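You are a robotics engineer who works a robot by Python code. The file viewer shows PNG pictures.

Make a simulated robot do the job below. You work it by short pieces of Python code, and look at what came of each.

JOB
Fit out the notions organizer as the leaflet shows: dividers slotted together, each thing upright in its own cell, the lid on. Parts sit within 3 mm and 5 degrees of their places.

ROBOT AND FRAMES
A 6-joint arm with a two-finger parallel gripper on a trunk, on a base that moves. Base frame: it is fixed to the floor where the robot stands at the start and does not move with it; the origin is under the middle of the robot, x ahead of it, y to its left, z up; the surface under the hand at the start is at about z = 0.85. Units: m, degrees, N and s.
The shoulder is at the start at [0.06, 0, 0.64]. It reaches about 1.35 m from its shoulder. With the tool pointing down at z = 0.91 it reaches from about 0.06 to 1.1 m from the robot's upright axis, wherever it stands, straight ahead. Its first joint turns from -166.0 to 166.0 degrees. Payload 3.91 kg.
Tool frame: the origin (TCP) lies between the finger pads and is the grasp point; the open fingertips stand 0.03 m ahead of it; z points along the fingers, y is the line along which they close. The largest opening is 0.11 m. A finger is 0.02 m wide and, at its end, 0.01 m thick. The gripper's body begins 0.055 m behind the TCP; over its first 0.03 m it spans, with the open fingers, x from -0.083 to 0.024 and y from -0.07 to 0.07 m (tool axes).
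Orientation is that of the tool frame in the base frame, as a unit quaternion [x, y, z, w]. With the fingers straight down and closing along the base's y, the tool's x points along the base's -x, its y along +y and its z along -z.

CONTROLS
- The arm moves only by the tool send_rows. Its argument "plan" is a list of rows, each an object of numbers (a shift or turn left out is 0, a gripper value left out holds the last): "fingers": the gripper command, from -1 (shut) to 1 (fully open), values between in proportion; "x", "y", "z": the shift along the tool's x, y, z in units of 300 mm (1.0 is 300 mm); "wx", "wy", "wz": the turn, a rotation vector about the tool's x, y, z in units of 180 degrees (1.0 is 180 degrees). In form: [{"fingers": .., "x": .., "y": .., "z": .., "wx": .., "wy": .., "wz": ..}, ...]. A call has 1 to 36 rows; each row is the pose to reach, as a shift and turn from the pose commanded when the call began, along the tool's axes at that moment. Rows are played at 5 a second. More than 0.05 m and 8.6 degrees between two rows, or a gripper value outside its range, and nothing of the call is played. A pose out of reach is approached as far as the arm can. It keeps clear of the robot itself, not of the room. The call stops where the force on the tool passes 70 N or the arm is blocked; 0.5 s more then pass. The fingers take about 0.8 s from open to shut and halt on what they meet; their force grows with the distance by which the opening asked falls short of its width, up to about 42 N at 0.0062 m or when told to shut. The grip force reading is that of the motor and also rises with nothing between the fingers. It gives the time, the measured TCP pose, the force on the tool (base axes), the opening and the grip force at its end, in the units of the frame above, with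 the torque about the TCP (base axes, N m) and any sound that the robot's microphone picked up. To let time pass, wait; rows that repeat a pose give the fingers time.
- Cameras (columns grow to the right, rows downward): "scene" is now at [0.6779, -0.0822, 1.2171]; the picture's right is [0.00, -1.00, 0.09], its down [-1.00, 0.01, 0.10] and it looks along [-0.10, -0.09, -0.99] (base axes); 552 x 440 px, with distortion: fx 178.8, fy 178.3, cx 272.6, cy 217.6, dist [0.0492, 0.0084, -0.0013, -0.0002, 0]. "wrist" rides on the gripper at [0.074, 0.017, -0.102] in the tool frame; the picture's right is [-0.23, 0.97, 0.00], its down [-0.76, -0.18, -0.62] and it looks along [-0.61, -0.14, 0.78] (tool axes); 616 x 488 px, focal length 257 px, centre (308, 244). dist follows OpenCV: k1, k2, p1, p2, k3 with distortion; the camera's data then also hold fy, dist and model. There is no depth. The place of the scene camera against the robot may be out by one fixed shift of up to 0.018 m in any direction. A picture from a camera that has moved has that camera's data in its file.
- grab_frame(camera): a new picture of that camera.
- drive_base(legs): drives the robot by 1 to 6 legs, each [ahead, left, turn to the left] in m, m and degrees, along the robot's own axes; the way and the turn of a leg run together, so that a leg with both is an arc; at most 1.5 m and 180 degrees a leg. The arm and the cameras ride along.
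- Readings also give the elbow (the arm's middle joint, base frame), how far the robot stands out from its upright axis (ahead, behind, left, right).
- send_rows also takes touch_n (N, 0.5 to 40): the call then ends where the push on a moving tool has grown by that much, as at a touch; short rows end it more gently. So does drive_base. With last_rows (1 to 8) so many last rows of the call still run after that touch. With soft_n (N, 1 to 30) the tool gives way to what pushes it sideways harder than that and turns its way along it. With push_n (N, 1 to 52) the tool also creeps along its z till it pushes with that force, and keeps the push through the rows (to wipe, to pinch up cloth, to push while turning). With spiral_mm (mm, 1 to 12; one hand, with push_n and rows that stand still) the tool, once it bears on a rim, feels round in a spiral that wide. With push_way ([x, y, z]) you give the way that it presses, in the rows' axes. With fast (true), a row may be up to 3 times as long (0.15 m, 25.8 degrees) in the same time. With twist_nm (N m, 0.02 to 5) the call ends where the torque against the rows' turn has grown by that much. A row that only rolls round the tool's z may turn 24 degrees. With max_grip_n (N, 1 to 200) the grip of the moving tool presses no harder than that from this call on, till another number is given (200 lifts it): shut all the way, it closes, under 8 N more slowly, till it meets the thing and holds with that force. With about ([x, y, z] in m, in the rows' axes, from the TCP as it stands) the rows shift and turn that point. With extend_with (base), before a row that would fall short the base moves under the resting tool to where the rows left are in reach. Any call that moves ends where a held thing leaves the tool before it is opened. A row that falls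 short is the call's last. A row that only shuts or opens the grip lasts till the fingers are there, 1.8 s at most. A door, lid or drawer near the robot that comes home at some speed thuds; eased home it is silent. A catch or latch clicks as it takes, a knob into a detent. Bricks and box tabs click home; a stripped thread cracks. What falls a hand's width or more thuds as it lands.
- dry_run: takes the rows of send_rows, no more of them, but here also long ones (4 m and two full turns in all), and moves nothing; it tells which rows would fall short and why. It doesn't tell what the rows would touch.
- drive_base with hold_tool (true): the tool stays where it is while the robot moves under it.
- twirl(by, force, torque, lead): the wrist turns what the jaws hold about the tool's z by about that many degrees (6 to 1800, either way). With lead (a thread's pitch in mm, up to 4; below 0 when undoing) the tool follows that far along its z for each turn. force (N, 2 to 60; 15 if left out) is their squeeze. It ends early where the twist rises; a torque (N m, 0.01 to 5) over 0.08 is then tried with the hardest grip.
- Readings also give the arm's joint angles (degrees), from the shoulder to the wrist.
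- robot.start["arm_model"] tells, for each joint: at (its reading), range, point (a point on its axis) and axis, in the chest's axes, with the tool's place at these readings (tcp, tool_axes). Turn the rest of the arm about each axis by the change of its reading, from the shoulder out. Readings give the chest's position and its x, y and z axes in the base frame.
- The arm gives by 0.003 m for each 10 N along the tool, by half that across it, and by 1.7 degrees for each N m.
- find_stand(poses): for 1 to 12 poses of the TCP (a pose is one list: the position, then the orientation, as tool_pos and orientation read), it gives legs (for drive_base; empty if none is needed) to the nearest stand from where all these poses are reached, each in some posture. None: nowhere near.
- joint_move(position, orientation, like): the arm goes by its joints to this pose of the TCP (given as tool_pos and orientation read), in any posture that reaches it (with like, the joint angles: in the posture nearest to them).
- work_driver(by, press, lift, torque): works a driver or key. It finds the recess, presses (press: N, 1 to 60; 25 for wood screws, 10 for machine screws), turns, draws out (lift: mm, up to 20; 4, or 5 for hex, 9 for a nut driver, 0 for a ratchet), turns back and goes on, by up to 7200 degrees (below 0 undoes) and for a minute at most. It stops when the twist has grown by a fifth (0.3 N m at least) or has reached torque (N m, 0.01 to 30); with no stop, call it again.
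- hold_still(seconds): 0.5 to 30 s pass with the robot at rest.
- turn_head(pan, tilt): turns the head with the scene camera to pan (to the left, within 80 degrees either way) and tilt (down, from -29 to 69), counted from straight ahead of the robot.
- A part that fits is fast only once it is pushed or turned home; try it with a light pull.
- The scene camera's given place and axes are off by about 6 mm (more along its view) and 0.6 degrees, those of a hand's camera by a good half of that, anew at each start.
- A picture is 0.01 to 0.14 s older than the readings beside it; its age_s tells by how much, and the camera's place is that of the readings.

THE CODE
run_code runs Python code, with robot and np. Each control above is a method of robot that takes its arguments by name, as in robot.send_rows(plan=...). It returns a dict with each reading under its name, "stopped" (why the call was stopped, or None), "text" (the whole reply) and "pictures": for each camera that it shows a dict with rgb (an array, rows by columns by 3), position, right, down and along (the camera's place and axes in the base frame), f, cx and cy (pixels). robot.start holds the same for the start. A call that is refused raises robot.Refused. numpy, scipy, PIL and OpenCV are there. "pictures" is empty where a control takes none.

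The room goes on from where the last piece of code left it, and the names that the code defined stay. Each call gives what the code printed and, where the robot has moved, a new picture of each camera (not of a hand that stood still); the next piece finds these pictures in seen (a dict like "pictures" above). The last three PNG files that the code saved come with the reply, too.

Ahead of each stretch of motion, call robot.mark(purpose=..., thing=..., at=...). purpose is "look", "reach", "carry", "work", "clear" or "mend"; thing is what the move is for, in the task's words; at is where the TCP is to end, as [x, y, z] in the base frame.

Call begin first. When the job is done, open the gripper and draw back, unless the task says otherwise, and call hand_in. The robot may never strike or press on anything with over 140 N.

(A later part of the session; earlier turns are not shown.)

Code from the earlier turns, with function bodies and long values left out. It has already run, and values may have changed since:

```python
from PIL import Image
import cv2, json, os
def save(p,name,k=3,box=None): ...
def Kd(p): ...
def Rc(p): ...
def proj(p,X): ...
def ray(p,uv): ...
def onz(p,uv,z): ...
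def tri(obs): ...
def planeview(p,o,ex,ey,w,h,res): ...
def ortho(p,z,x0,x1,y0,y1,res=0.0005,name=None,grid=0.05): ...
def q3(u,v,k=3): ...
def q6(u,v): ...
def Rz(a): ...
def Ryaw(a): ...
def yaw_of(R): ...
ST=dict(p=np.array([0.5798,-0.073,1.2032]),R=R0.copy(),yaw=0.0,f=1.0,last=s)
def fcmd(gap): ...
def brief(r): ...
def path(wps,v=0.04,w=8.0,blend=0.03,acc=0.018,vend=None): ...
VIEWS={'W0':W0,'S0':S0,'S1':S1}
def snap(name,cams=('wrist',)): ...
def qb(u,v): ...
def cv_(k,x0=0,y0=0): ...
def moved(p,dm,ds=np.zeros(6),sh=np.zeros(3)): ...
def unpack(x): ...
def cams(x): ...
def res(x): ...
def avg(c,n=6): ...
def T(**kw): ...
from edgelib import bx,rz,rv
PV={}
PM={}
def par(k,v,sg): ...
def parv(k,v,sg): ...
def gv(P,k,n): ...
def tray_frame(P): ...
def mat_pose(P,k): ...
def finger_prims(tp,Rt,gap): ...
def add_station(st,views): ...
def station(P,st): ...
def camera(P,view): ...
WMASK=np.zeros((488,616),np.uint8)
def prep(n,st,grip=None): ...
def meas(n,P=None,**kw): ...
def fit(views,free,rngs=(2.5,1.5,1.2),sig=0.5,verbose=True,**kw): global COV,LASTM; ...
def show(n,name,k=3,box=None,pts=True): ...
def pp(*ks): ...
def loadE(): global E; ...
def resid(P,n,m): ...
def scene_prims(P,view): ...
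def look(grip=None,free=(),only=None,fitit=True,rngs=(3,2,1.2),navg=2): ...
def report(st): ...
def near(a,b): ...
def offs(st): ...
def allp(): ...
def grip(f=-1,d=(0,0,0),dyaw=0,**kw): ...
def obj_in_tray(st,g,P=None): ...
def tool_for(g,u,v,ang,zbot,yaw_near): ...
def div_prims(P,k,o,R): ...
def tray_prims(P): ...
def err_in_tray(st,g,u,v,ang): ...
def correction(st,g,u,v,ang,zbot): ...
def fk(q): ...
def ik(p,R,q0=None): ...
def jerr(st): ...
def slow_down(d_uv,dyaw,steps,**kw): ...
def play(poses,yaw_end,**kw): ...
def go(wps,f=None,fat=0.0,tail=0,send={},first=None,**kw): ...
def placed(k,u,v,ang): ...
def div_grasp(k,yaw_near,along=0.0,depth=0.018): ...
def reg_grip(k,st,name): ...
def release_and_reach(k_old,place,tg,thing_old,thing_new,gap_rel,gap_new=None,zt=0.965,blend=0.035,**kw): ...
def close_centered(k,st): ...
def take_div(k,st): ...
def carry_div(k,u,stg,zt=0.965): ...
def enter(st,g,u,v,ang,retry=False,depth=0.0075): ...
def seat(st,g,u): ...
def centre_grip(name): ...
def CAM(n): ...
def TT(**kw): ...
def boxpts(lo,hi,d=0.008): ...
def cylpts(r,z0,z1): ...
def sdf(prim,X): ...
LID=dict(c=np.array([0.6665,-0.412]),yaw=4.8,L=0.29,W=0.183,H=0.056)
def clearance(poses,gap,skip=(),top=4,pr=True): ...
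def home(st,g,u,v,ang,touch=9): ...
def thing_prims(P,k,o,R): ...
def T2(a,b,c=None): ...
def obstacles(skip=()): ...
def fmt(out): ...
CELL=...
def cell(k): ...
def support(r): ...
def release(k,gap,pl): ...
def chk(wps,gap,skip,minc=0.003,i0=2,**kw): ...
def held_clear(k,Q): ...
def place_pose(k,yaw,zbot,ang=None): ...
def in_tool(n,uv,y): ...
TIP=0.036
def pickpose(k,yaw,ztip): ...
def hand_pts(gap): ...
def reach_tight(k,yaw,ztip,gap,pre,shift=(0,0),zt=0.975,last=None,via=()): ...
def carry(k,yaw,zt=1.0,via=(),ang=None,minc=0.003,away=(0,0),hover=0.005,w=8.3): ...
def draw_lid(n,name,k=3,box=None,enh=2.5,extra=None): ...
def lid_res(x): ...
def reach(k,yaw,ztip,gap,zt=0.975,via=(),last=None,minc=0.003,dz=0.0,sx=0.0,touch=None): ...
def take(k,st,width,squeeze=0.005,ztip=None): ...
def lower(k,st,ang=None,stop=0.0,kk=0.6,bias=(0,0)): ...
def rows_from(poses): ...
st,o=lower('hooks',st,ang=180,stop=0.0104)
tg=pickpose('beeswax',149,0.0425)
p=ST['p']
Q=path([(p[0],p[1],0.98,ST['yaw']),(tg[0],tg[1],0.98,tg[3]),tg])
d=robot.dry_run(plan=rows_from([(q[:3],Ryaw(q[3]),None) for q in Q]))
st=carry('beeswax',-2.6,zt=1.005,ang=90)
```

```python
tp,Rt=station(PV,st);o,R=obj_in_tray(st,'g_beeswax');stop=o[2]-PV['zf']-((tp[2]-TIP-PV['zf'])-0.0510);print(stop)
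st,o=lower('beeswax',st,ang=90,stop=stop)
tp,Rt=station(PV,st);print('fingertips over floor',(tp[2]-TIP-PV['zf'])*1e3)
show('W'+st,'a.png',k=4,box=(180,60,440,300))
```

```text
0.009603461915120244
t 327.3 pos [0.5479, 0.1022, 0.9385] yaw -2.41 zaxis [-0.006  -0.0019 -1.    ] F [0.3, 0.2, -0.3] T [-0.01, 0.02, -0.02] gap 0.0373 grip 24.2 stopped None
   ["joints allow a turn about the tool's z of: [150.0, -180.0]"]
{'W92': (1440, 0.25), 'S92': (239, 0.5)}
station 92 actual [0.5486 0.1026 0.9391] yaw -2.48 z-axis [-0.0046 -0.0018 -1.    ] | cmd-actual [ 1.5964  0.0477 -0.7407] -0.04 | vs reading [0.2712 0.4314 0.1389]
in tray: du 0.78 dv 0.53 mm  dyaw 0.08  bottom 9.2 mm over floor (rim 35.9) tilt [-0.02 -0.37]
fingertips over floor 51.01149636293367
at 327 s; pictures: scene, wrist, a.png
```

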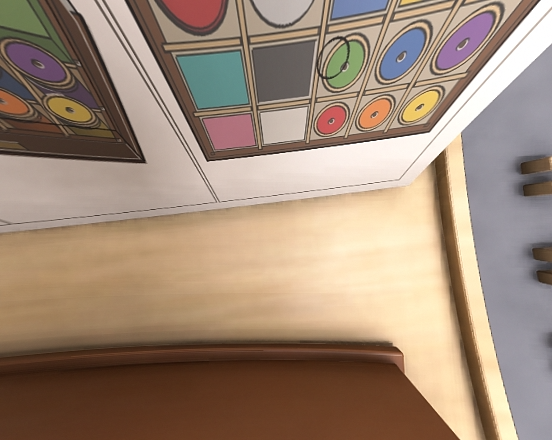

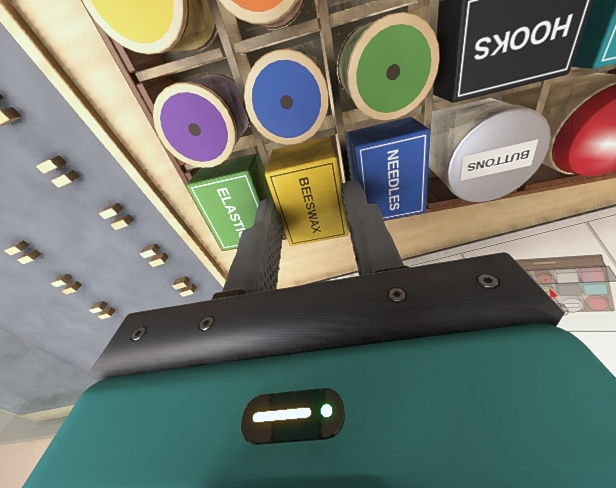

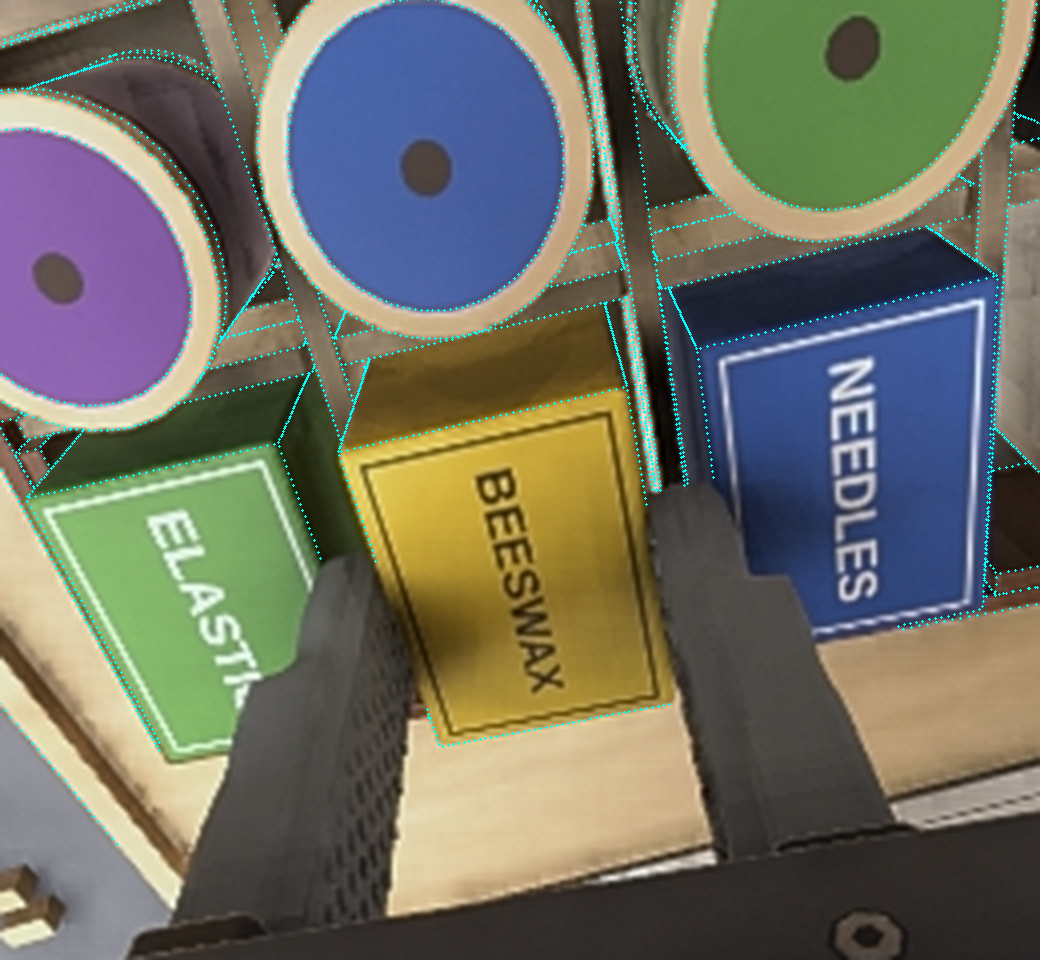

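```python
release('beeswax',0.044,(o[0],o[1],90))
st=look(free=['in_beeswax'])
print((gv(PV,'in_beeswax',4)-[*cell('beeswax'),0,0])*[1e3,1e3,1,1e3])
def rect(n,z,u0,u1,v0,v1,res=0.0001):
    v=VIEWS[n];cam=camera(PV,v);to,tR=tray_frame(PV)
    U,V=np.meshgrid(np.arange(u0,u1,res)+res/2,np.arange(v1,v0,-res)-res/2)
    X=np.stack([U.ravel(),V.ravel(),np.full(U.size,z)],1)@tR.T+to
    uv=proj(cam,X).astype(np.float32);src=np.asarray(v['avg'],np.float32)
    return cv2.remap(src,uv[:,0].reshape(U.shape),uv[:,1].reshape(U.shape),cv2.INTER_CUBIC).clip(0,255).astype(np.uint8)
def boxrect(n,k,res=0.0001):
    u,v=cell(k);im=rect(n,PV['zf']+PV['hb'],u-.03,u+.03,v-.03,v+.03,res).copy()
    a,b=(PV['bl']/2,PV['bw']/2) if CELL[k][0]<2 else (PV['bw']/2,PV['bl']/2)
    c=int(.03/res);cv2.rectangle(im,(c-int(a/res),c-int(b/res)),(c+int(a/res),c+int(b/res)),(255,0,0),1);cv2.putText(im,n,(5,20),0,.7,(255,0,255),2);return im
Image.fromarray(np.vstack([np.hstack([boxrect('W89','hooks'),boxrect('W91','hooks'),boxrect('W'+st,'hooks')]),np.hstack([boxrect('W'+st,'beeswax'),boxrect('W'+st,'needles'),boxrect('W91','elastic')])])).save('a.png')
print(tray_frame(PV)[0])
```

```text
t 327.8 pos [0.5477, 0.1026, 0.9383] yaw -2.41 zaxis [ 0.004  -0.0021 -1.    ] F [-0.2, 0.3, 1.2] T [0.03, 0.0, -0.03] gap 0.0447 grip 0.0 stopped None
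   ['mean force: [0.12, -0.2, -0.23]', "joints allow a turn about the tool's z of: [150.0, -180.0]"]
{'W93': (1483, 0.24), 'S93': (187, 1.01)}
station 93 actual [0.5484 0.1028 0.939 ] yaw -2.49 z-axis [ 0.004  -0.0023 -1.    ] | cmd-actual [ 1.8188 -0.1423 -0.6471] -0.02 | vs reading [-0.2698  0.2518 -0.0514]
[ 0.339  -0.2999 89.9772  1.6356]
Traceback (most recent call last):
  File "code112", line 14, in <module>
    Image.fromarray(np.vstack([np.hstack([boxrect('W89','hooks'),boxrect('W91','hooks'),boxrect('W'+st,'hooks')]),np.hstack([boxrect('W'+st,'beeswax'),boxrect('W'+st,'needles'),boxrect('W91','elastic')])])).save('a.png')
                    ~~~~~~~~~^^^^^^^^^^^^^^^^^^^^^^^^^^^^^^^^^^^^^^^^^^^^^^^^^^^^^^^^^^^^^^^^^^^^^^^^^^^^^^^^^^^^^^^^^^^^^^^^^^^^^^^^^^^^^^^^^^^^^^^^^^^^^^^^^^^^^^^^^^^^^^^^^^^^^^^^^^^^^^^^^^^^^^^^^^^^^^^^
ValueError: all the input array dimensions except for the concatenation axis must match exactly, but along dimension 1, the array at index 0 has size 1800 and the array at index 1 has size 1801
at 328 s; pictures: scene, wrist
```

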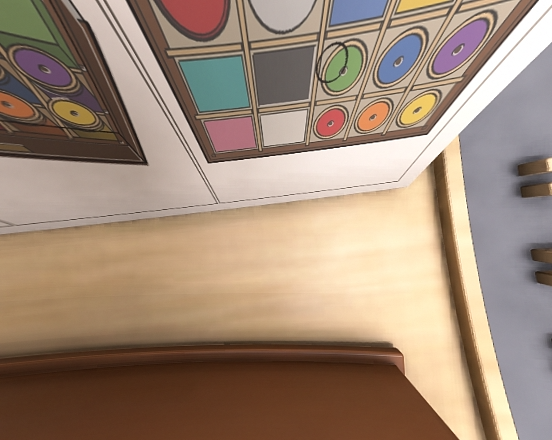

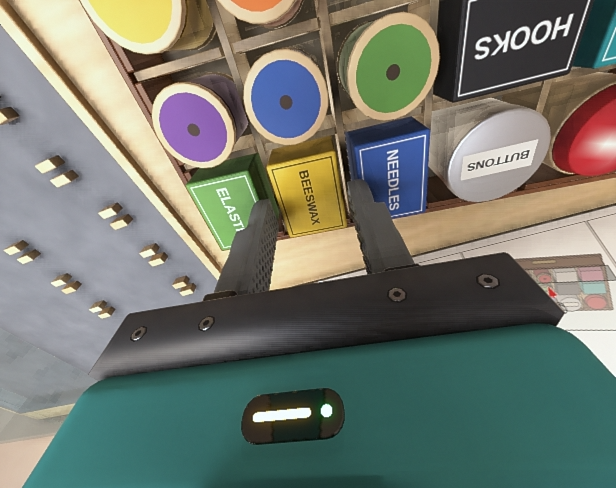

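```python
def boxrect(n,k,res=0.0001):
    u,v=cell(k);im=rect(n,PV['zf']+PV['hb'],u-.03,u+.03,v-.03,v+.03,res)[:600,:600].copy()
    a,b=(PV['bl']/2,PV['bw']/2) if CELL[k][0]<2 else (PV['bw']/2,PV['bl']/2)
    c=300;cv2.rectangle(im,(c-int(a/res),c-int(b/res)),(c+int(a/res),c+int(b/res)),(255,0,0),1);cv2.putText(im,n,(5,20),0,.7,(255,0,255),2);return im
Image.fromarray(np.vstack([np.hstack([boxrect('W89','hooks'),boxrect('W91','hooks'),boxrect('W93','hooks')]),np.hstack([boxrect('W93','beeswax'),boxrect('W93','needles'),boxrect('W91','elastic')])])).save('a.png')
print(tray_frame(PV)[0])
```

```text
[0.5002 0.1656 0.    ]
at 328 s; pictures: a.png
```

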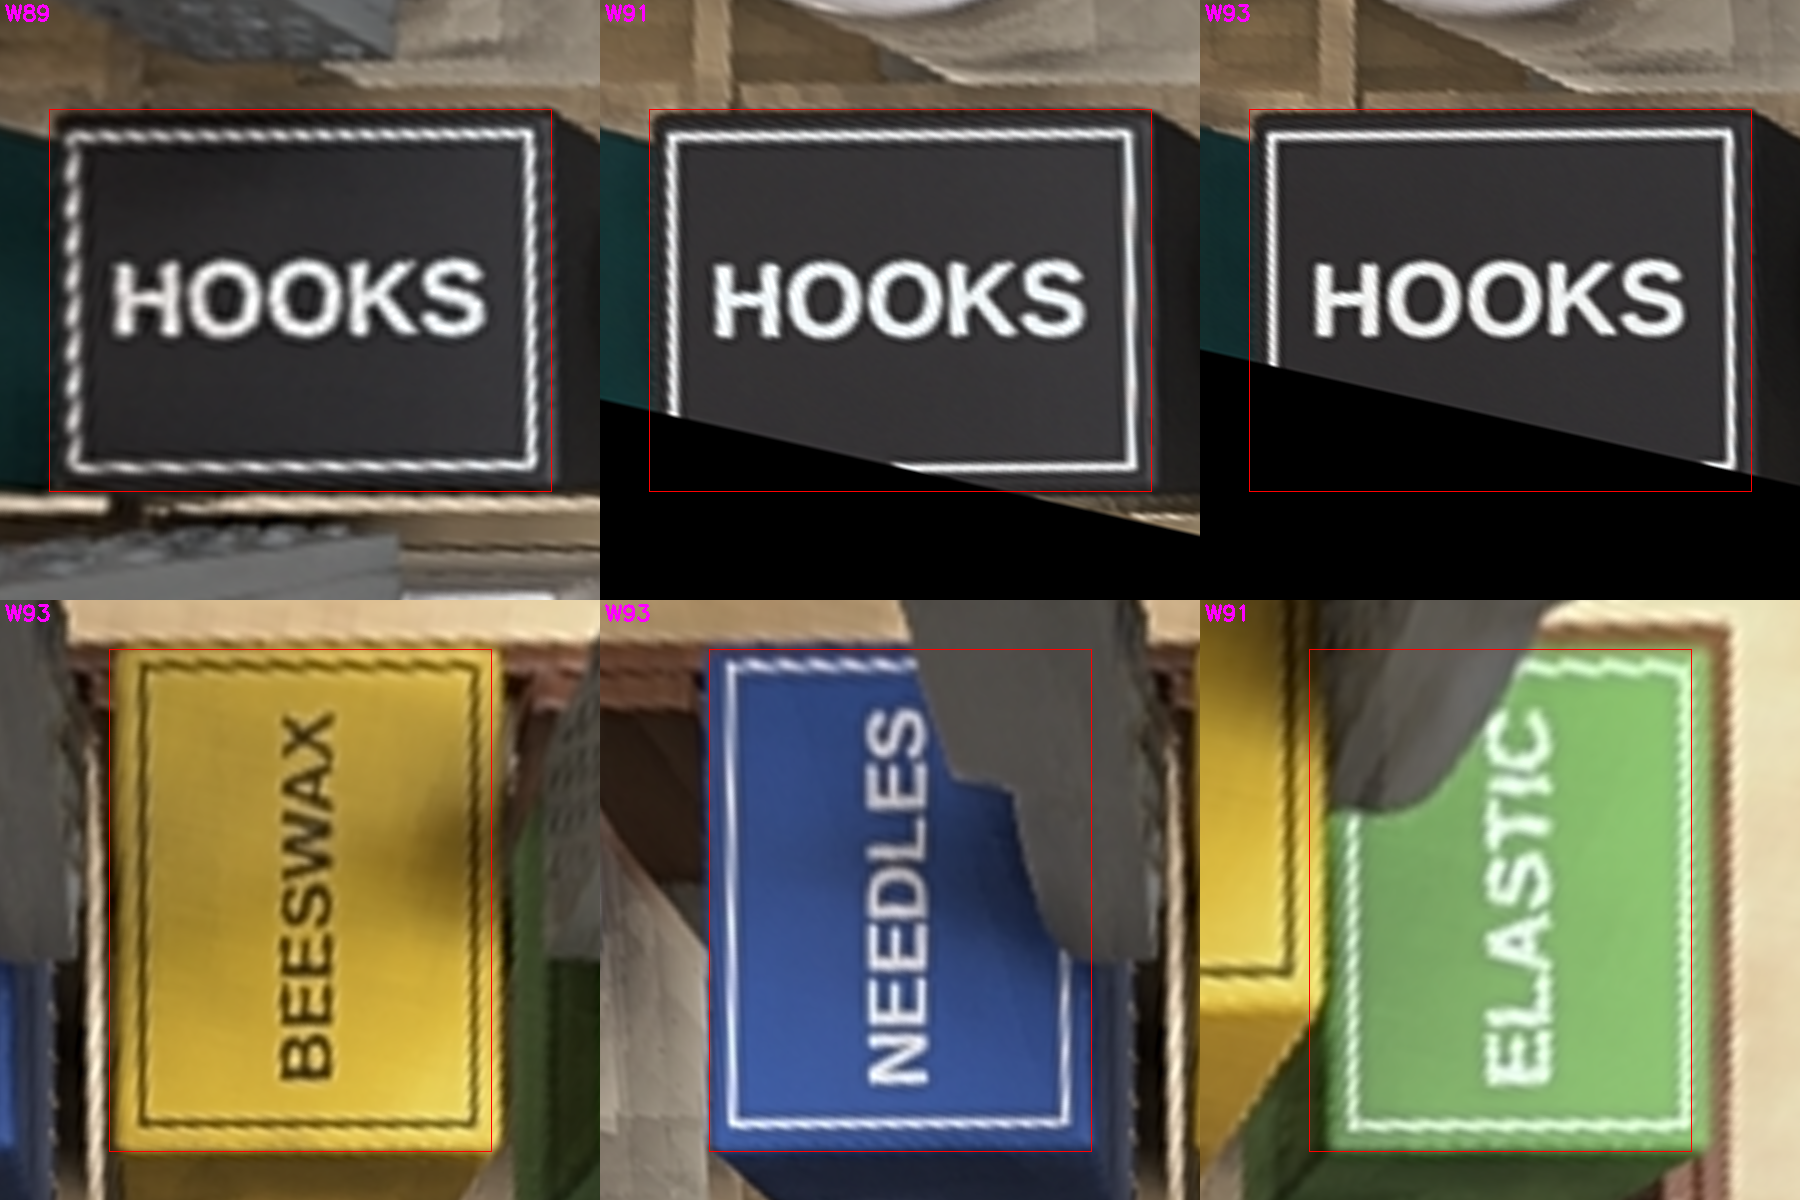

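```python
for k,(du,dv) in dict(hooks=(0.1,0),beeswax=(.8,.5)).items():
    PV['in_'+k+'.0']=cell(k)[0]+du*1e-3;PV['in_'+k+'.1']=cell(k)[1]+dv*1e-3;PV['in_'+k+'.3']=0
    for i in (0,1,3): PM['in_%s.%d'%(k,i)]=PV['in_%s.%d'%(k,i)]
Image.fromarray(VIEWS['S69']['rgb'][30:200,0:320]).resize((1600,850),Image.LANCZOS).save('a.png')
Image.fromarray(VIEWS['W84']['rgb'][230:360,20:170]).resize((1200,1040),Image.LANCZOS).save('b.png')
```

```text
at 328 s; pictures: a.png, b.png
```

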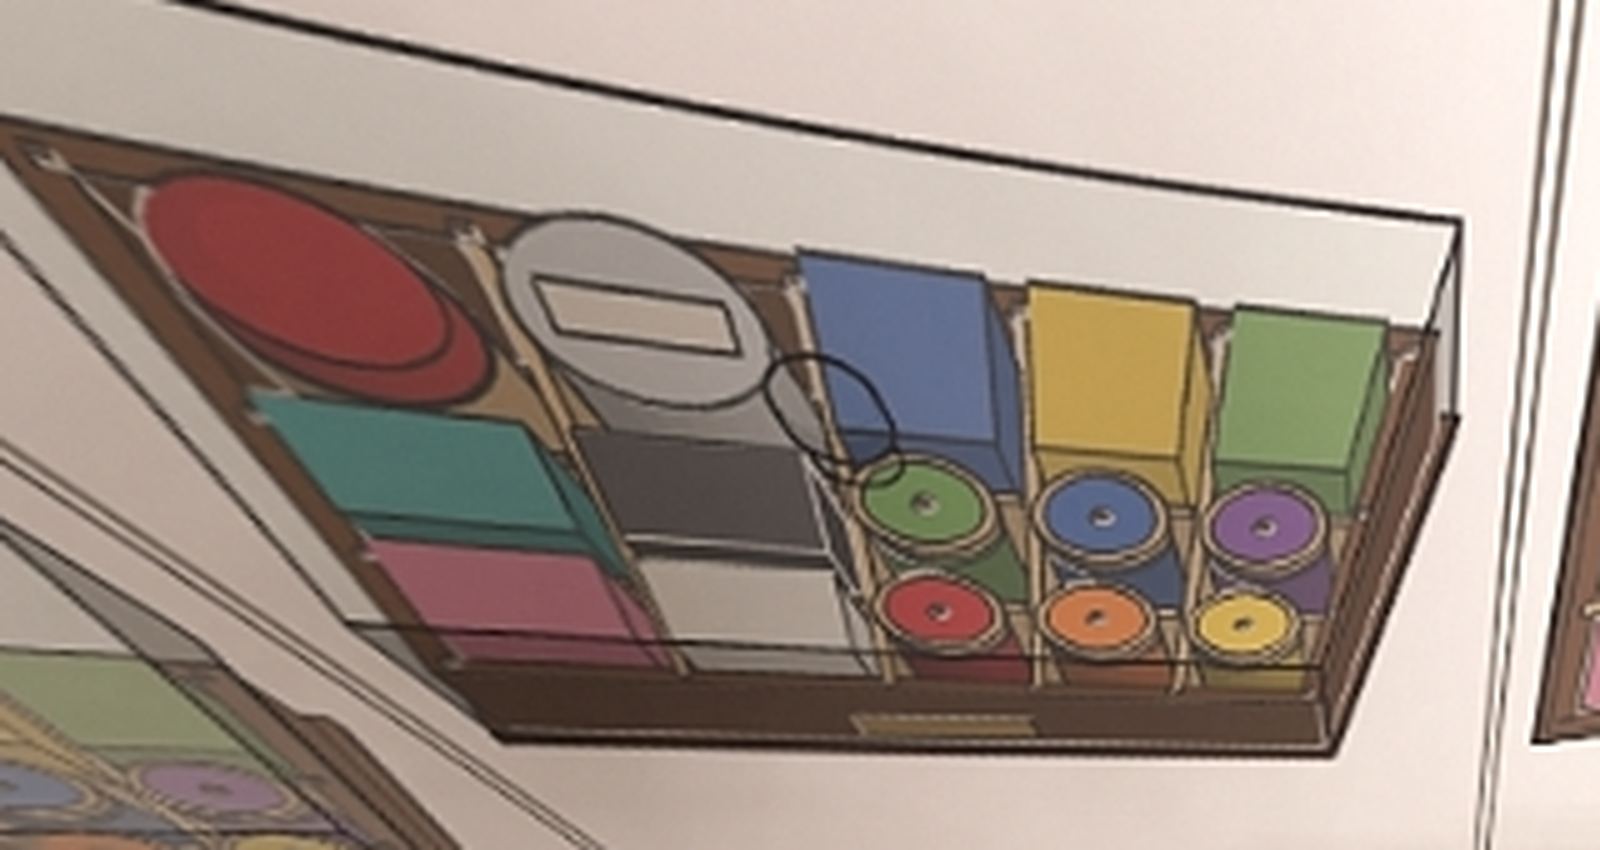

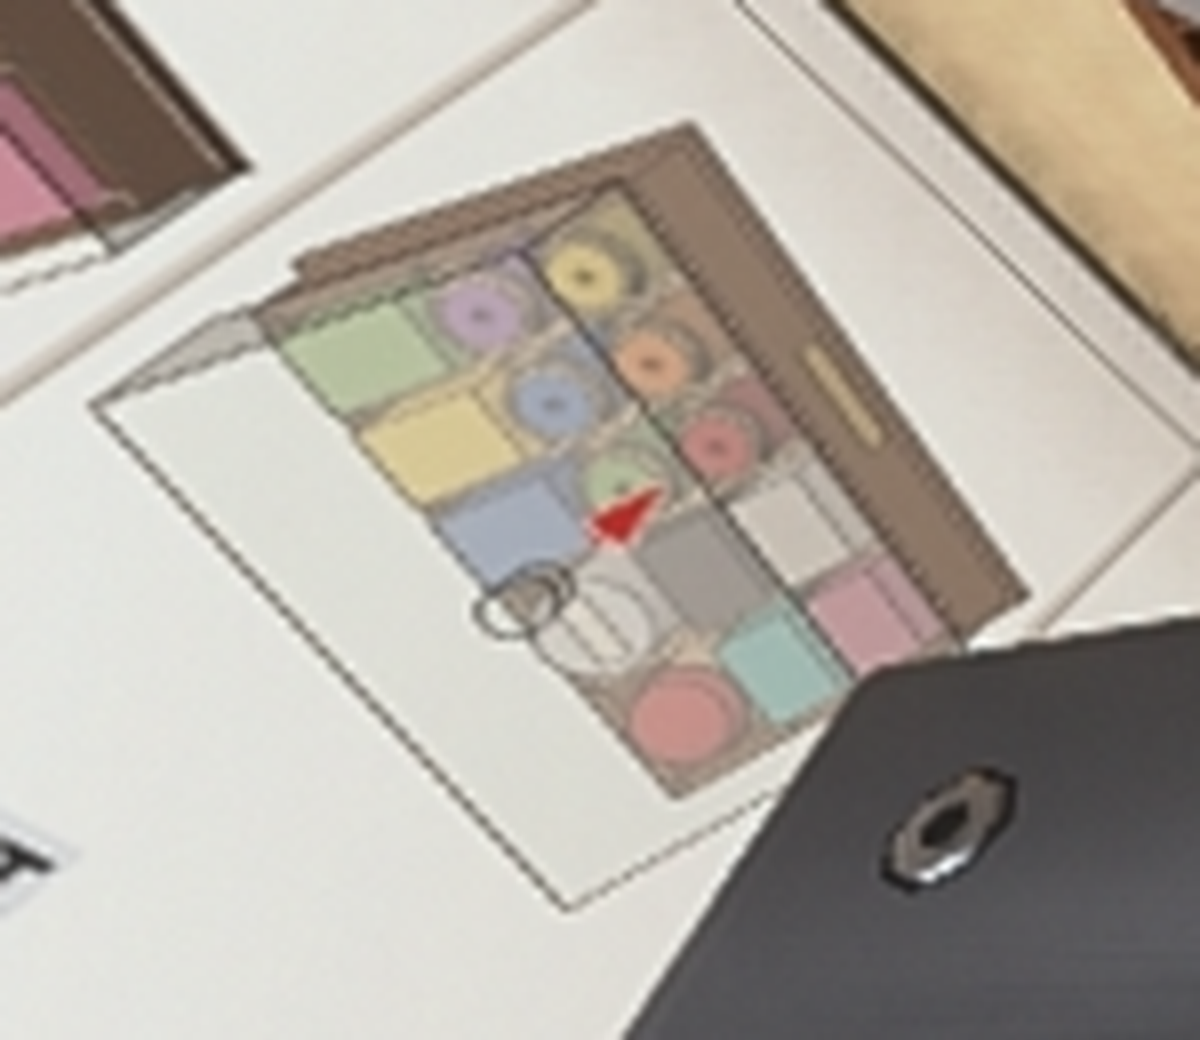

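```python
draw_lid('W68','a.png',k=4,box=(100,0,320,260))
draw_lid('W77','b.png',k=4,box=(180,0,480,180))
draw_lid('W80','c.png',k=4,box=(290,70,616,300))
kn=np.r_[LID['c'],0.925]
for n,v in VIEWS.items():
    try: cam=CAM(n)
    except Exception: continue
    d=kn-cam['position']
    if d@cam['along']/np.linalg.norm(d)<.4: continue
    u=proj(cam,kn[None])[0];h,w=v['rgb'].shape[:2]
    if 0<u[0]<w and 0<u[1]<h and (n[0]=='S' or WMASK[int(u[1]),int(u[0])]==WMASK[100,300]): print(n,u.round(),round(np.linalg.norm(d),3),round(np.degrees(np.arcsin(-d[2]/np.linalg.norm(d)))))
```

```text
W0 [132. 218.] 0.539 45
S0 [440. 207.] 0.428 43
S3 [194. 335.] 0.431 44
at 328 s; pictures: a.png, b.png, c.png
```

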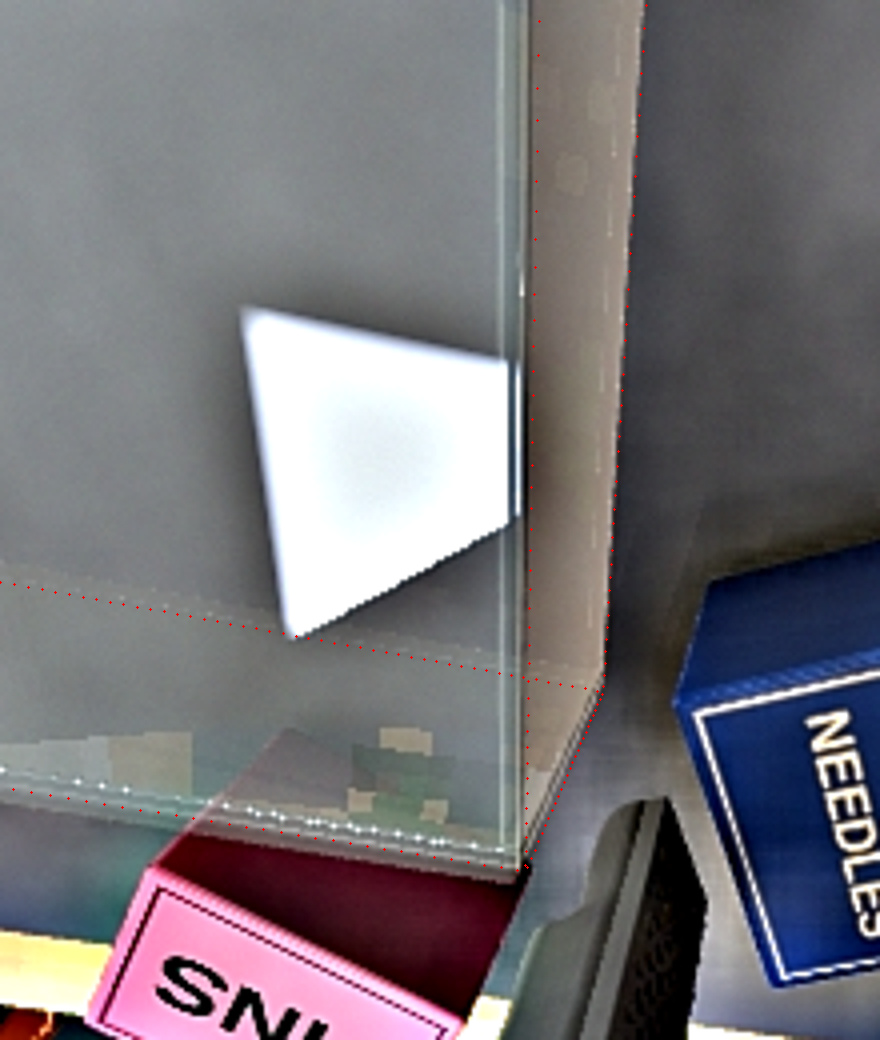

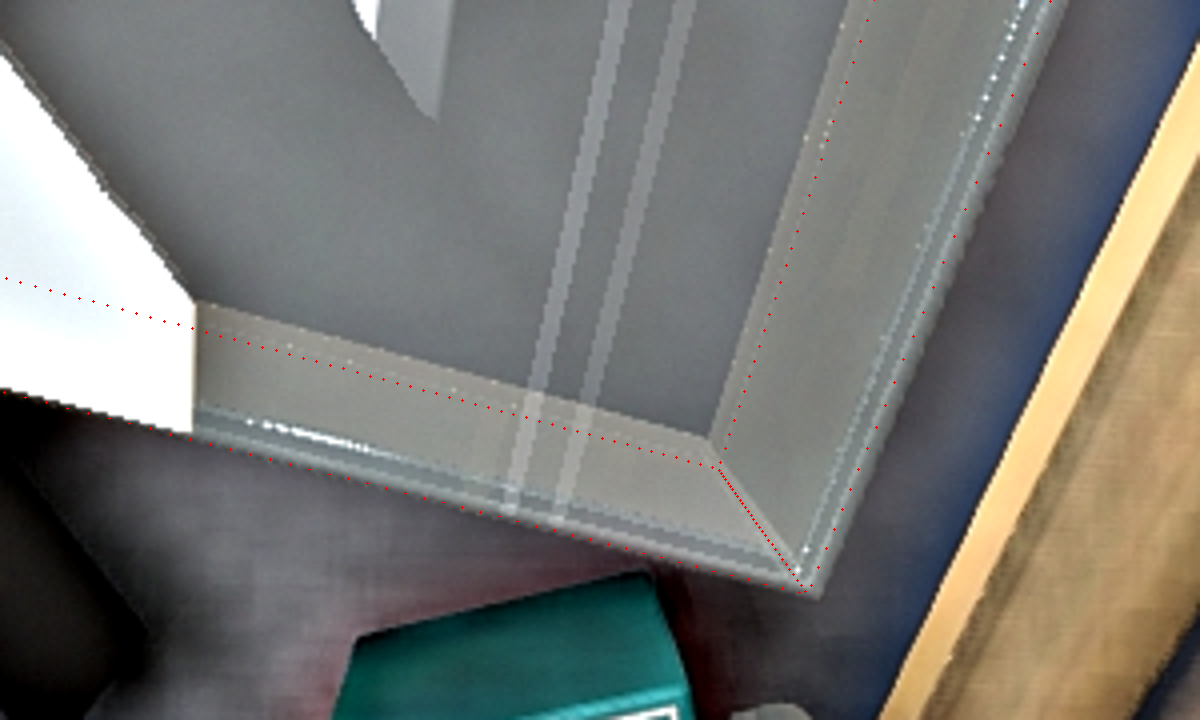

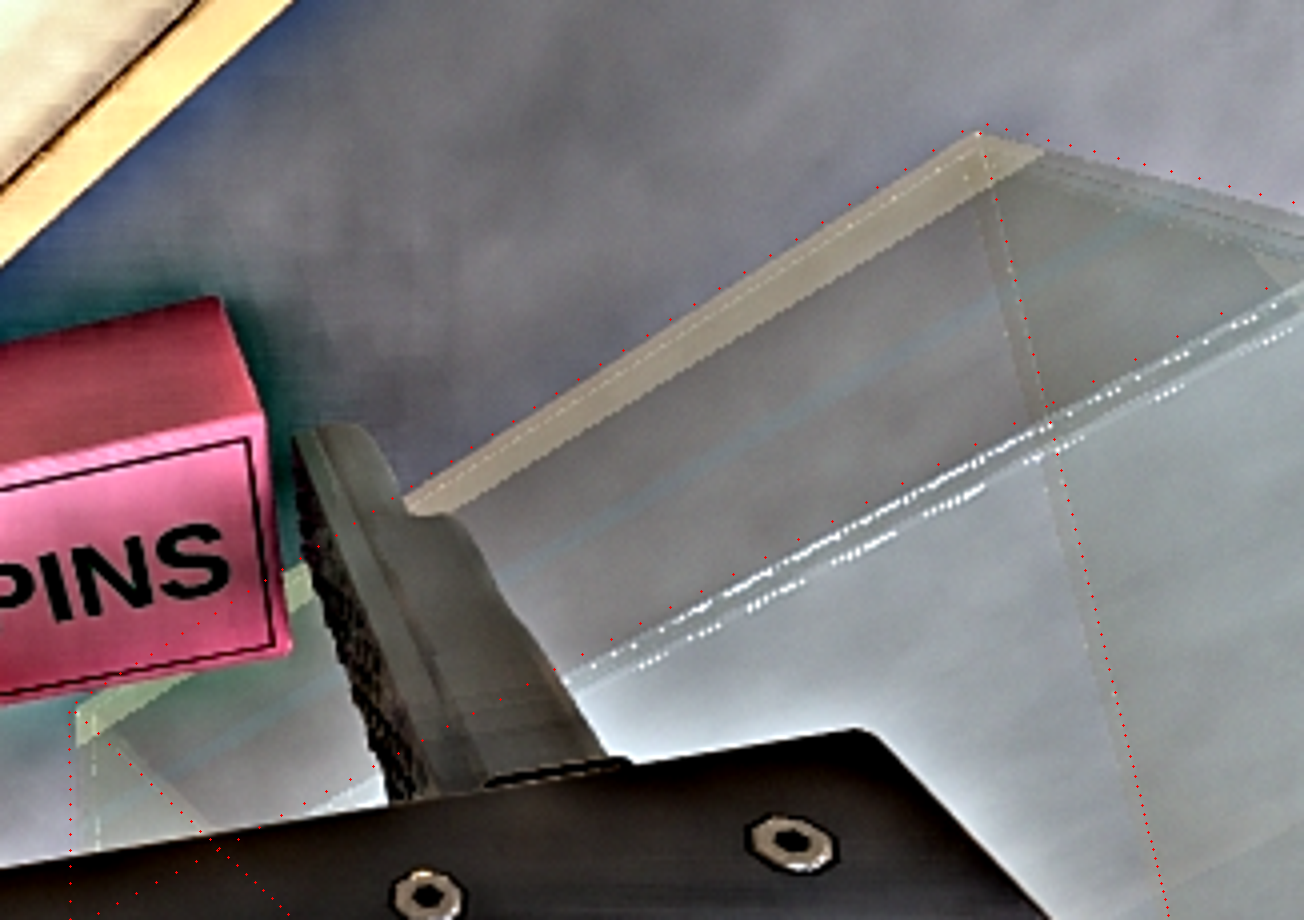

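```python
from scipy.ndimage import map_coordinates
def lid_pose_mat(): return np.r_[LID['c'],PV['zm']],rz(LID['yaw'])
SIDE={'F':(0,1),'N':(0,-1),'L':(1,1),'R':(1,-1)}
def strip(n,side,z,o,R,half,s0=None,s1=None,w=0.009,res=0.0001,ds=0.001):
    ax,sg=SIDE[side];hl=half[1-ax]
    s=np.arange(-hl if s0 is None else s0,hl if s1 is None else s1,ds);t=np.arange(-w,w,res)
    Sg,T=np.meshgrid(s,t);X=np.zeros(Sg.shape+(3,));X[...,ax]=sg*(half[ax]+T);X[...,1-ax]=Sg;X[...,2]=z
    X=X.reshape(-1,3)@R.T+o;cam=camera(PV,VIEWS[n]);d=X-cam['position'];ok=d@cam['along']/np.linalg.norm(d,axis=1)>.35
    uv=proj(cam,X);src=np.asarray(VIEWS[n].get('avg',VIEWS[n]['rgb']),np.float32);h,wd=src.shape[:2]
    ok&=(uv[:,0]>1)&(uv[:,0]<wd-2)&(uv[:,1]>1)&(uv[:,1]<h-2);uv[~ok]=0
    if n[0]=='W': ok&=WMASK[uv[:,1].astype(int),uv[:,0].astype(int)]==WMASK[100,300]
    im=np.stack([map_coordinates(src[...,c],[uv[:,1],uv[:,0]],order=3) for c in range(3)],-1);im[~ok]=np.nan
    return im.reshape(Sg.shape+(3,)),s,t
def strip_img(im,s,t,lab,kx=3,enh=3,marks=(0,)):
    m=np.nanmedian(im,axis=0,keepdims=True);a=np.nan_to_num(np.clip(128+(im-m)*enh,0,255)).astype(np.uint8)
    a=cv2.resize(a,(a.shape[1]*kx,a.shape[0]),interpolation=cv2.INTER_LINEAR);a=np.ascontiguousarray(a)
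    for mk in marks:
        y=int(np.argmin(abs(t-mk)));a[y,::8]=(255,0,0);a[y,1::8]=(255,0,0)
    out=np.zeros((a.shape[0]+4,880,3),np.uint8);out[:a.shape[0],:min(880,a.shape[1])]=a[:,:880];cv2.putText(out,lab,(4,16),0,.55,(255,255,0),1);return out
import warnings;warnings.filterwarnings('ignore')
o_,R_=lid_pose_mat();half=(LID['L']/2,LID['W']/2);H=LID['H']
L1=[('W68','R',0),('S80','R',0),('W53','R',0),('W90','L',0),('S71','L',0),('W80','N',0)]
L2=[('W77','R',H),('W86','R',H),('W83','L',H),('W68','N',H),('W77','F',H),('W83','F',H)]
cols=[np.vstack([strip_img(*strip(n,sd,z,o_,R_,half),f'{n} {sd} {z:.2f}') for n,sd,z in L]) for L in (L1,L2)]
Image.fromarray(np.hstack(cols)).save('a.png')
```

```text
at 328 s; pictures: a.png
```

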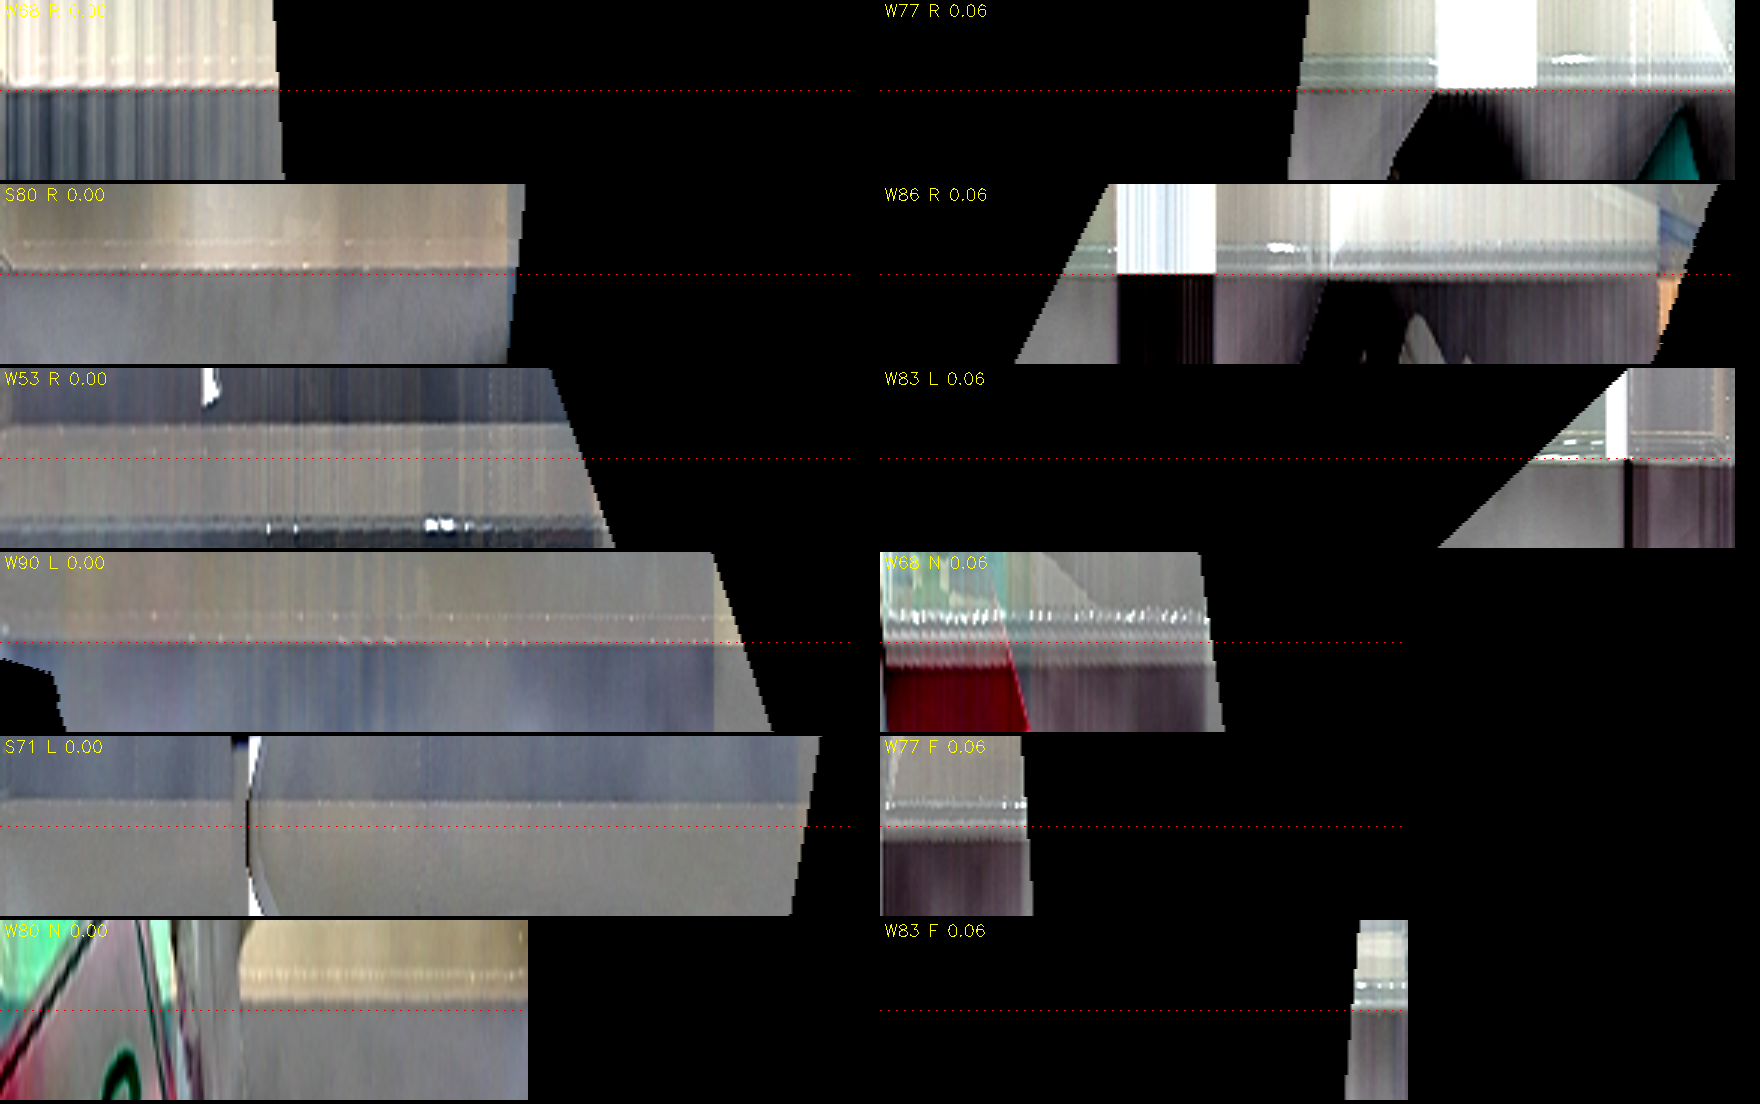

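```python
from scipy.ndimage import gaussian_filter1d as gf1
from scipy.optimize import least_squares
def edge_pts(n,side,z,o,R,half,guess,s0,s1,seg=0.015,win=0.0007):
    out=[];ax,sg=SIDE[side]
    for a in np.arange(s0,s1-seg/2,seg):
        im,s,t=strip(n,side,z,o,R,half,a,a+seg,w=abs(guess)+0.004)
        if np.isnan(im).any(): continue
        g=np.linalg.norm(gf1(im.mean(1),2.5,axis=0,order=1),axis=1);m=np.where(abs(t-guess)<win)[0];i=m[np.argmax(g[m])]
        if i in(m[0],m[-1]): continue
        X=np.zeros(3);X[ax]=sg*(half[ax]+t[i]);X[1-ax]=s.mean();X[2]=z;X=R@X+o
        out.append((n,side,X,t[i]))
    return out
hl,hw=half
EP=[]
for n,sd,kind,gs,s0,s1 in [('W68','R','ob',0,-.135,-.055),('S80','R','ob',-.4,-.135,.02),('W53','R','ib',-3.4,-.135,.03),('W90','L','ob',.2,-.12,.09),('S71','L','ib',-2.6,-.135,.11),('W80','N','ob',-1,0,.08),
   ('W77','R','top',.3,.045,.135),('W86','R','top',.5,-.02,.11),('W83','L','top',.5,.085,.135),('W68','N','top',2.3,-.08,.015),('W77','F','top',1.4,-.08,-.042),('W83','F','top',.1,.072,.086)]:
    e=edge_pts(n,sd,H if kind=='top' else 0,o_,R_,half,gs*1e-3,s0,s1);EP+=[a+(kind,) for a in e];c=(CAM(n)['position']-o_)@R_
    print(n,sd,kind,np.round([a[3]*1e3 for a in e],1),'cam in lid',c.round(3))
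def lres(x):
    cx,cy,yw,L,W,Hh,t=x;R=rz(yw);out=[]
    for n,sd,X,_,kind in EP:
        c=CAM(n)['position'];z=PV['zm']+(Hh if kind=='top' else 0);Y=(c+(X-c)*(z-c[2])/(X[2]-c[2])-[cx,cy,0])@R;ax,sg=SIDE[sd]
        out.append((sg*Y[ax]-((L,W)[ax]/2-(t if kind=='ib' else 0)))*1e3)
    return np.array(out)
r=least_squares(lres,[*LID['c'],LID['yaw'],LID['L'],LID['W'],LID['H'],LID['t']],x_scale=[.001,.001,.3,.001,.001,.001,.001]);print(r.x.round(4),r.fun.std())
print({(n,sd):round(float(np.mean([f for f,e in zip(r.fun,EP) if e[0]==n and e[1]==sd])),2) for n,sd in {(e[0],e[1]) for e in EP}})
Image.fromarray(VIEWS['S0']['rgb'][180:235,415:470]).resize((880,880),Image.LANCZOS).save('a.png')
```

```text
W68 R ob [-0.3 -0.3 -0.3 -0.3 -0.4] cam in lid [-0.061 -0.114  0.178]
S80 R ob [-0.4 -0.4 -0.5 -0.5 -0.5 -0.5 -0.5 -0.6 -0.6 -0.7] cam in lid [-0.088 -0.107  0.09 ]
W53 R ib [-3.3 -3.3 -3.3 -3.4 -3.4 -3.4 -3.4 -3.4 -3.5 -3.5 -3.5] cam in lid [ 0.001 -0.067  0.174]
W90 L ob [-0.1 -0.1  0.   0.   0.   0.   0.1  0.1  0.1  0.2  0.2  0.1  0.2  0.2] cam in lid [0.119 0.123 0.18 ]
S71 L ib [-2.7 -2.7 -2.6 -2.6 -2.6 -2.6 -2.6 -2.5 -2.5 -2.5 -2.5 -2.5 -2.4 -2.4 -2.4 -2.3] cam in lid [-0.017  0.075  0.094]
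W80 N ob [-1.  -1.  -1.  -0.9 -1. ] cam in lid [-0.25  -0.     0.173]
W77 R top [] cam in lid [ 0.102 -0.06   0.175]
W86 R top [-0.1 -0.1  0.6 -0.1 -0.1] cam in lid [-0.015 -0.061  0.176]
W83 L top [0.1 0.6] cam in lid [0.126 0.084 0.175]
W68 N top [2.4 2.4 2.4 2.3 2.2 2.2] cam in lid [-0.061 -0.114  0.178]
W77 F top [1.4 1.3] cam in lid [ 0.102 -0.06   0.175]
W83 F top [-0.2] cam in lid [0.126 0.084 0.175]
[ 0.6691 -0.4037  4.2767  0.2832  0.1753  0.065   0.0027] 0.14299078655643863
{('W83', 'F'): -0.14, ('W53', 'R'): -0.08, ('S71', 'L'): 0.05, ('W80', 'N'): -0.07, ('S80', 'R'): 0.1, ('W90', 'L'): -0.04, ('W83', 'L'): -0.18, ('W86', 'R'): -0.24, ('W68', 'R'): 0.22, ('W77', 'F'): 0.07, ('W68', 'N'): 0.06}
at 328 s; pictures: a.png
```

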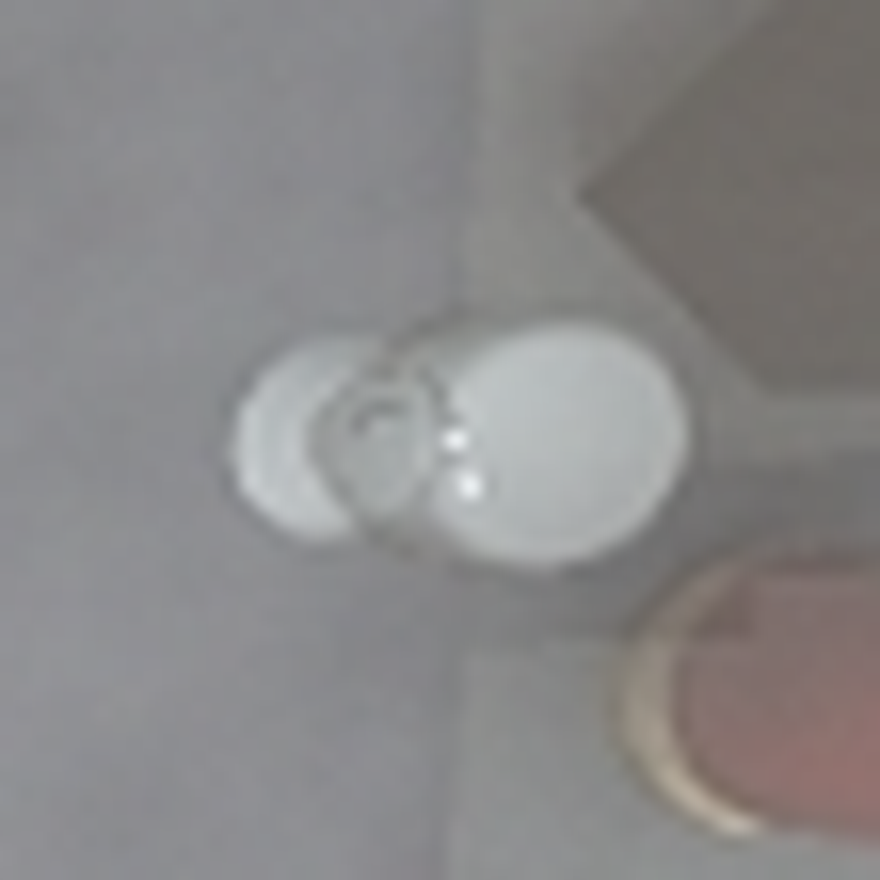

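```python
x=r.x;LID.update(c=x[:2].copy(),yaw=x[2],L=x[3],W=x[4],H=x[5],t=x[6])
def crop_knob(n,k=14,hw=28):
    cam=CAM(n);u=proj(cam,np.r_[LID['c'],0.93][None])[0];b=(int(u[0])-hw,int(u[1])-hw,int(u[0])+hw,int(u[1])+hw)
    im=VIEWS[n].get('avg',VIEWS[n]['rgb']).astype(np.float32);bl=cv2.GaussianBlur(im,(0,0),10);im=np.clip(bl+(im-bl)*2,0,255).astype(np.uint8)
    a=np.array(Image.fromarray(im).crop(b).resize((2*hw*k,2*hw*k),Image.LANCZOS))
    for z in np.arange(0.9175,0.96,0.005):
        q=(proj(cam,np.r_[LID['c'],z][None])[0]-b[:2]+.5)*k;cv2.circle(a,(int(q[0]),int(q[1])),3,(255,0,0),-1)
    for z,rr,c in[(0.9175,.011,(0,255,0)),(0.9415,.012,(0,0,255))]:
        for an in np.linspace(0,6.28,40):
            q=(proj(cam,np.r_[LID['c']+rr*np.array([np.cos(an),np.sin(an)]),z][None])[0]-b[:2]+.5)*k;cv2.circle(a,(int(q[0]),int(q[1])),2,c,-1)
    return a
Image.fromarray(np.hstack([crop_knob(n,k=14,hw=22) for n in('S0','W0','S3')])).save('a.png')
```

```text
at 328 s; pictures: a.png
```

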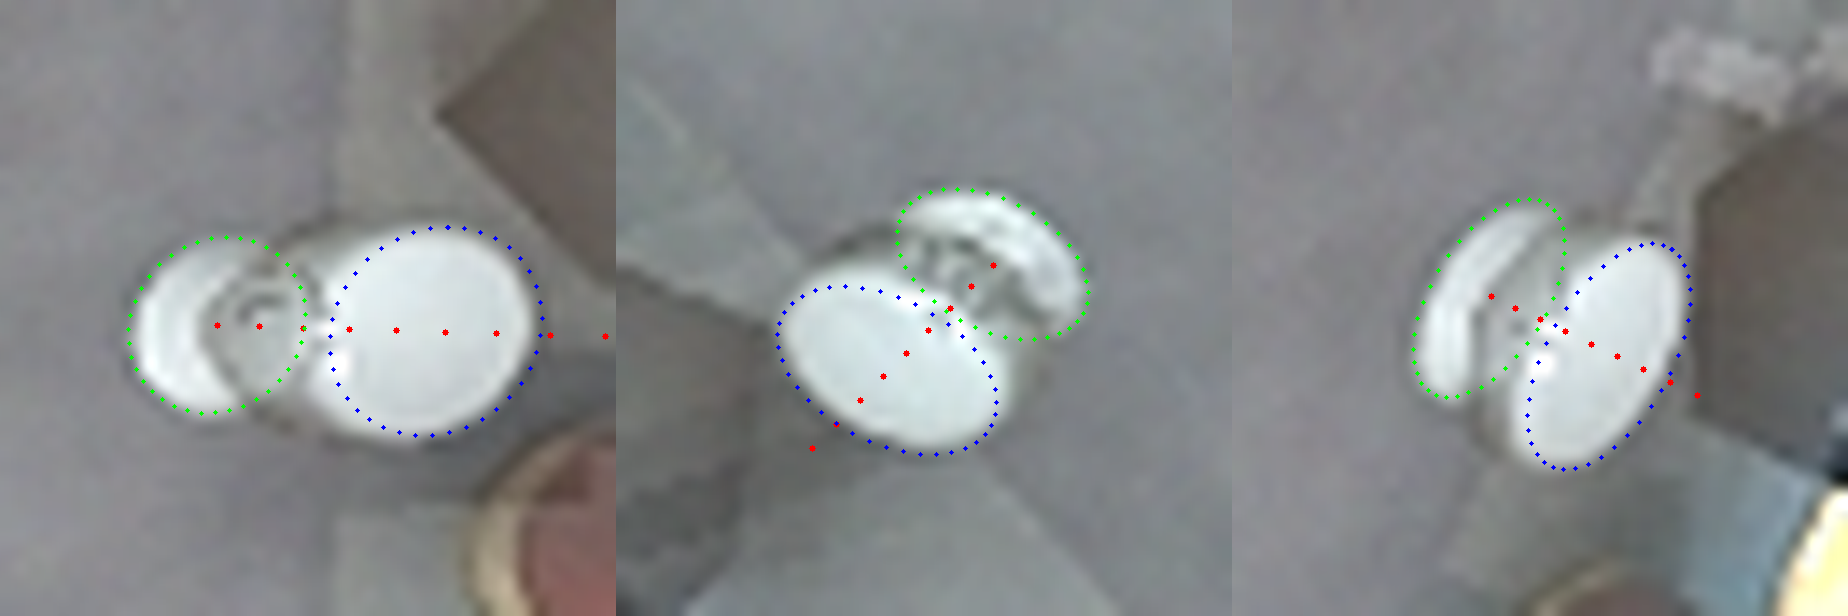

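```python
yaw=LID['yaw']-90;tg=np.r_[LID['c'],PV['zm']+LID['H']+0.005+TIP,yaw];c=tg+np.array([.0019,-.0008,-.0002,0]);p=ST['p'].copy();zt=1.0
wps=[(p[0],p[1],0.985,ST['yaw']),(c[0],c[1],zt,c[3]),c]
kw=dict(blend=[0.025,0.018],vend=0.005,acc=0.015,w=8.3,v=0.045)
chk(wps,0.048,['beeswax'],0.003,i0=2,**kw)
robot.mark(purpose='reach',thing='lid',at=[float(a) for a in tg[:3]])
r=go(wps,f=fcmd(0.048),fat=0.3,**kw);support(r)
st=look()
draw_lid('W'+st,'a.png',k=3,box=(0,0,616,330),enh=2);draw_lid('S'+st,'b.png',k=2,enh=2)
```

```text
path 17 rows; finger/lid:5 finger/knob:8 finger/elastic:49 finger/purple:61
t 332.3 pos [0.6691, -0.4041, 0.9586] yaw -85.38 zaxis [-0.0014 -0.0015 -1.    ] F [-0.3, -0.8, -0.5] T [0.03, 0.03, -0.02] gap 0.0476 grip 0.0 stopped None
   ["joints allow a turn about the tool's z of: [120.0, -220.0]"]
   stands out of TCP (np.float64(-85.4), 0.0613, 0.0476)
{'W94': (134, 0.08), 'S94': (164, 0.22)}
station 94 actual [ 0.6707 -0.4049  0.9585] yaw -85.43 z-axis [-0.001  -0.0024 -1.    ] | cmd-actual [ 0.2821  0.4594 -0.3056] -0.29 | vs reading [ 0.9831 -0.1141  0.0515]
at 332 s; pictures: scene, wrist, a.png, b.png
```

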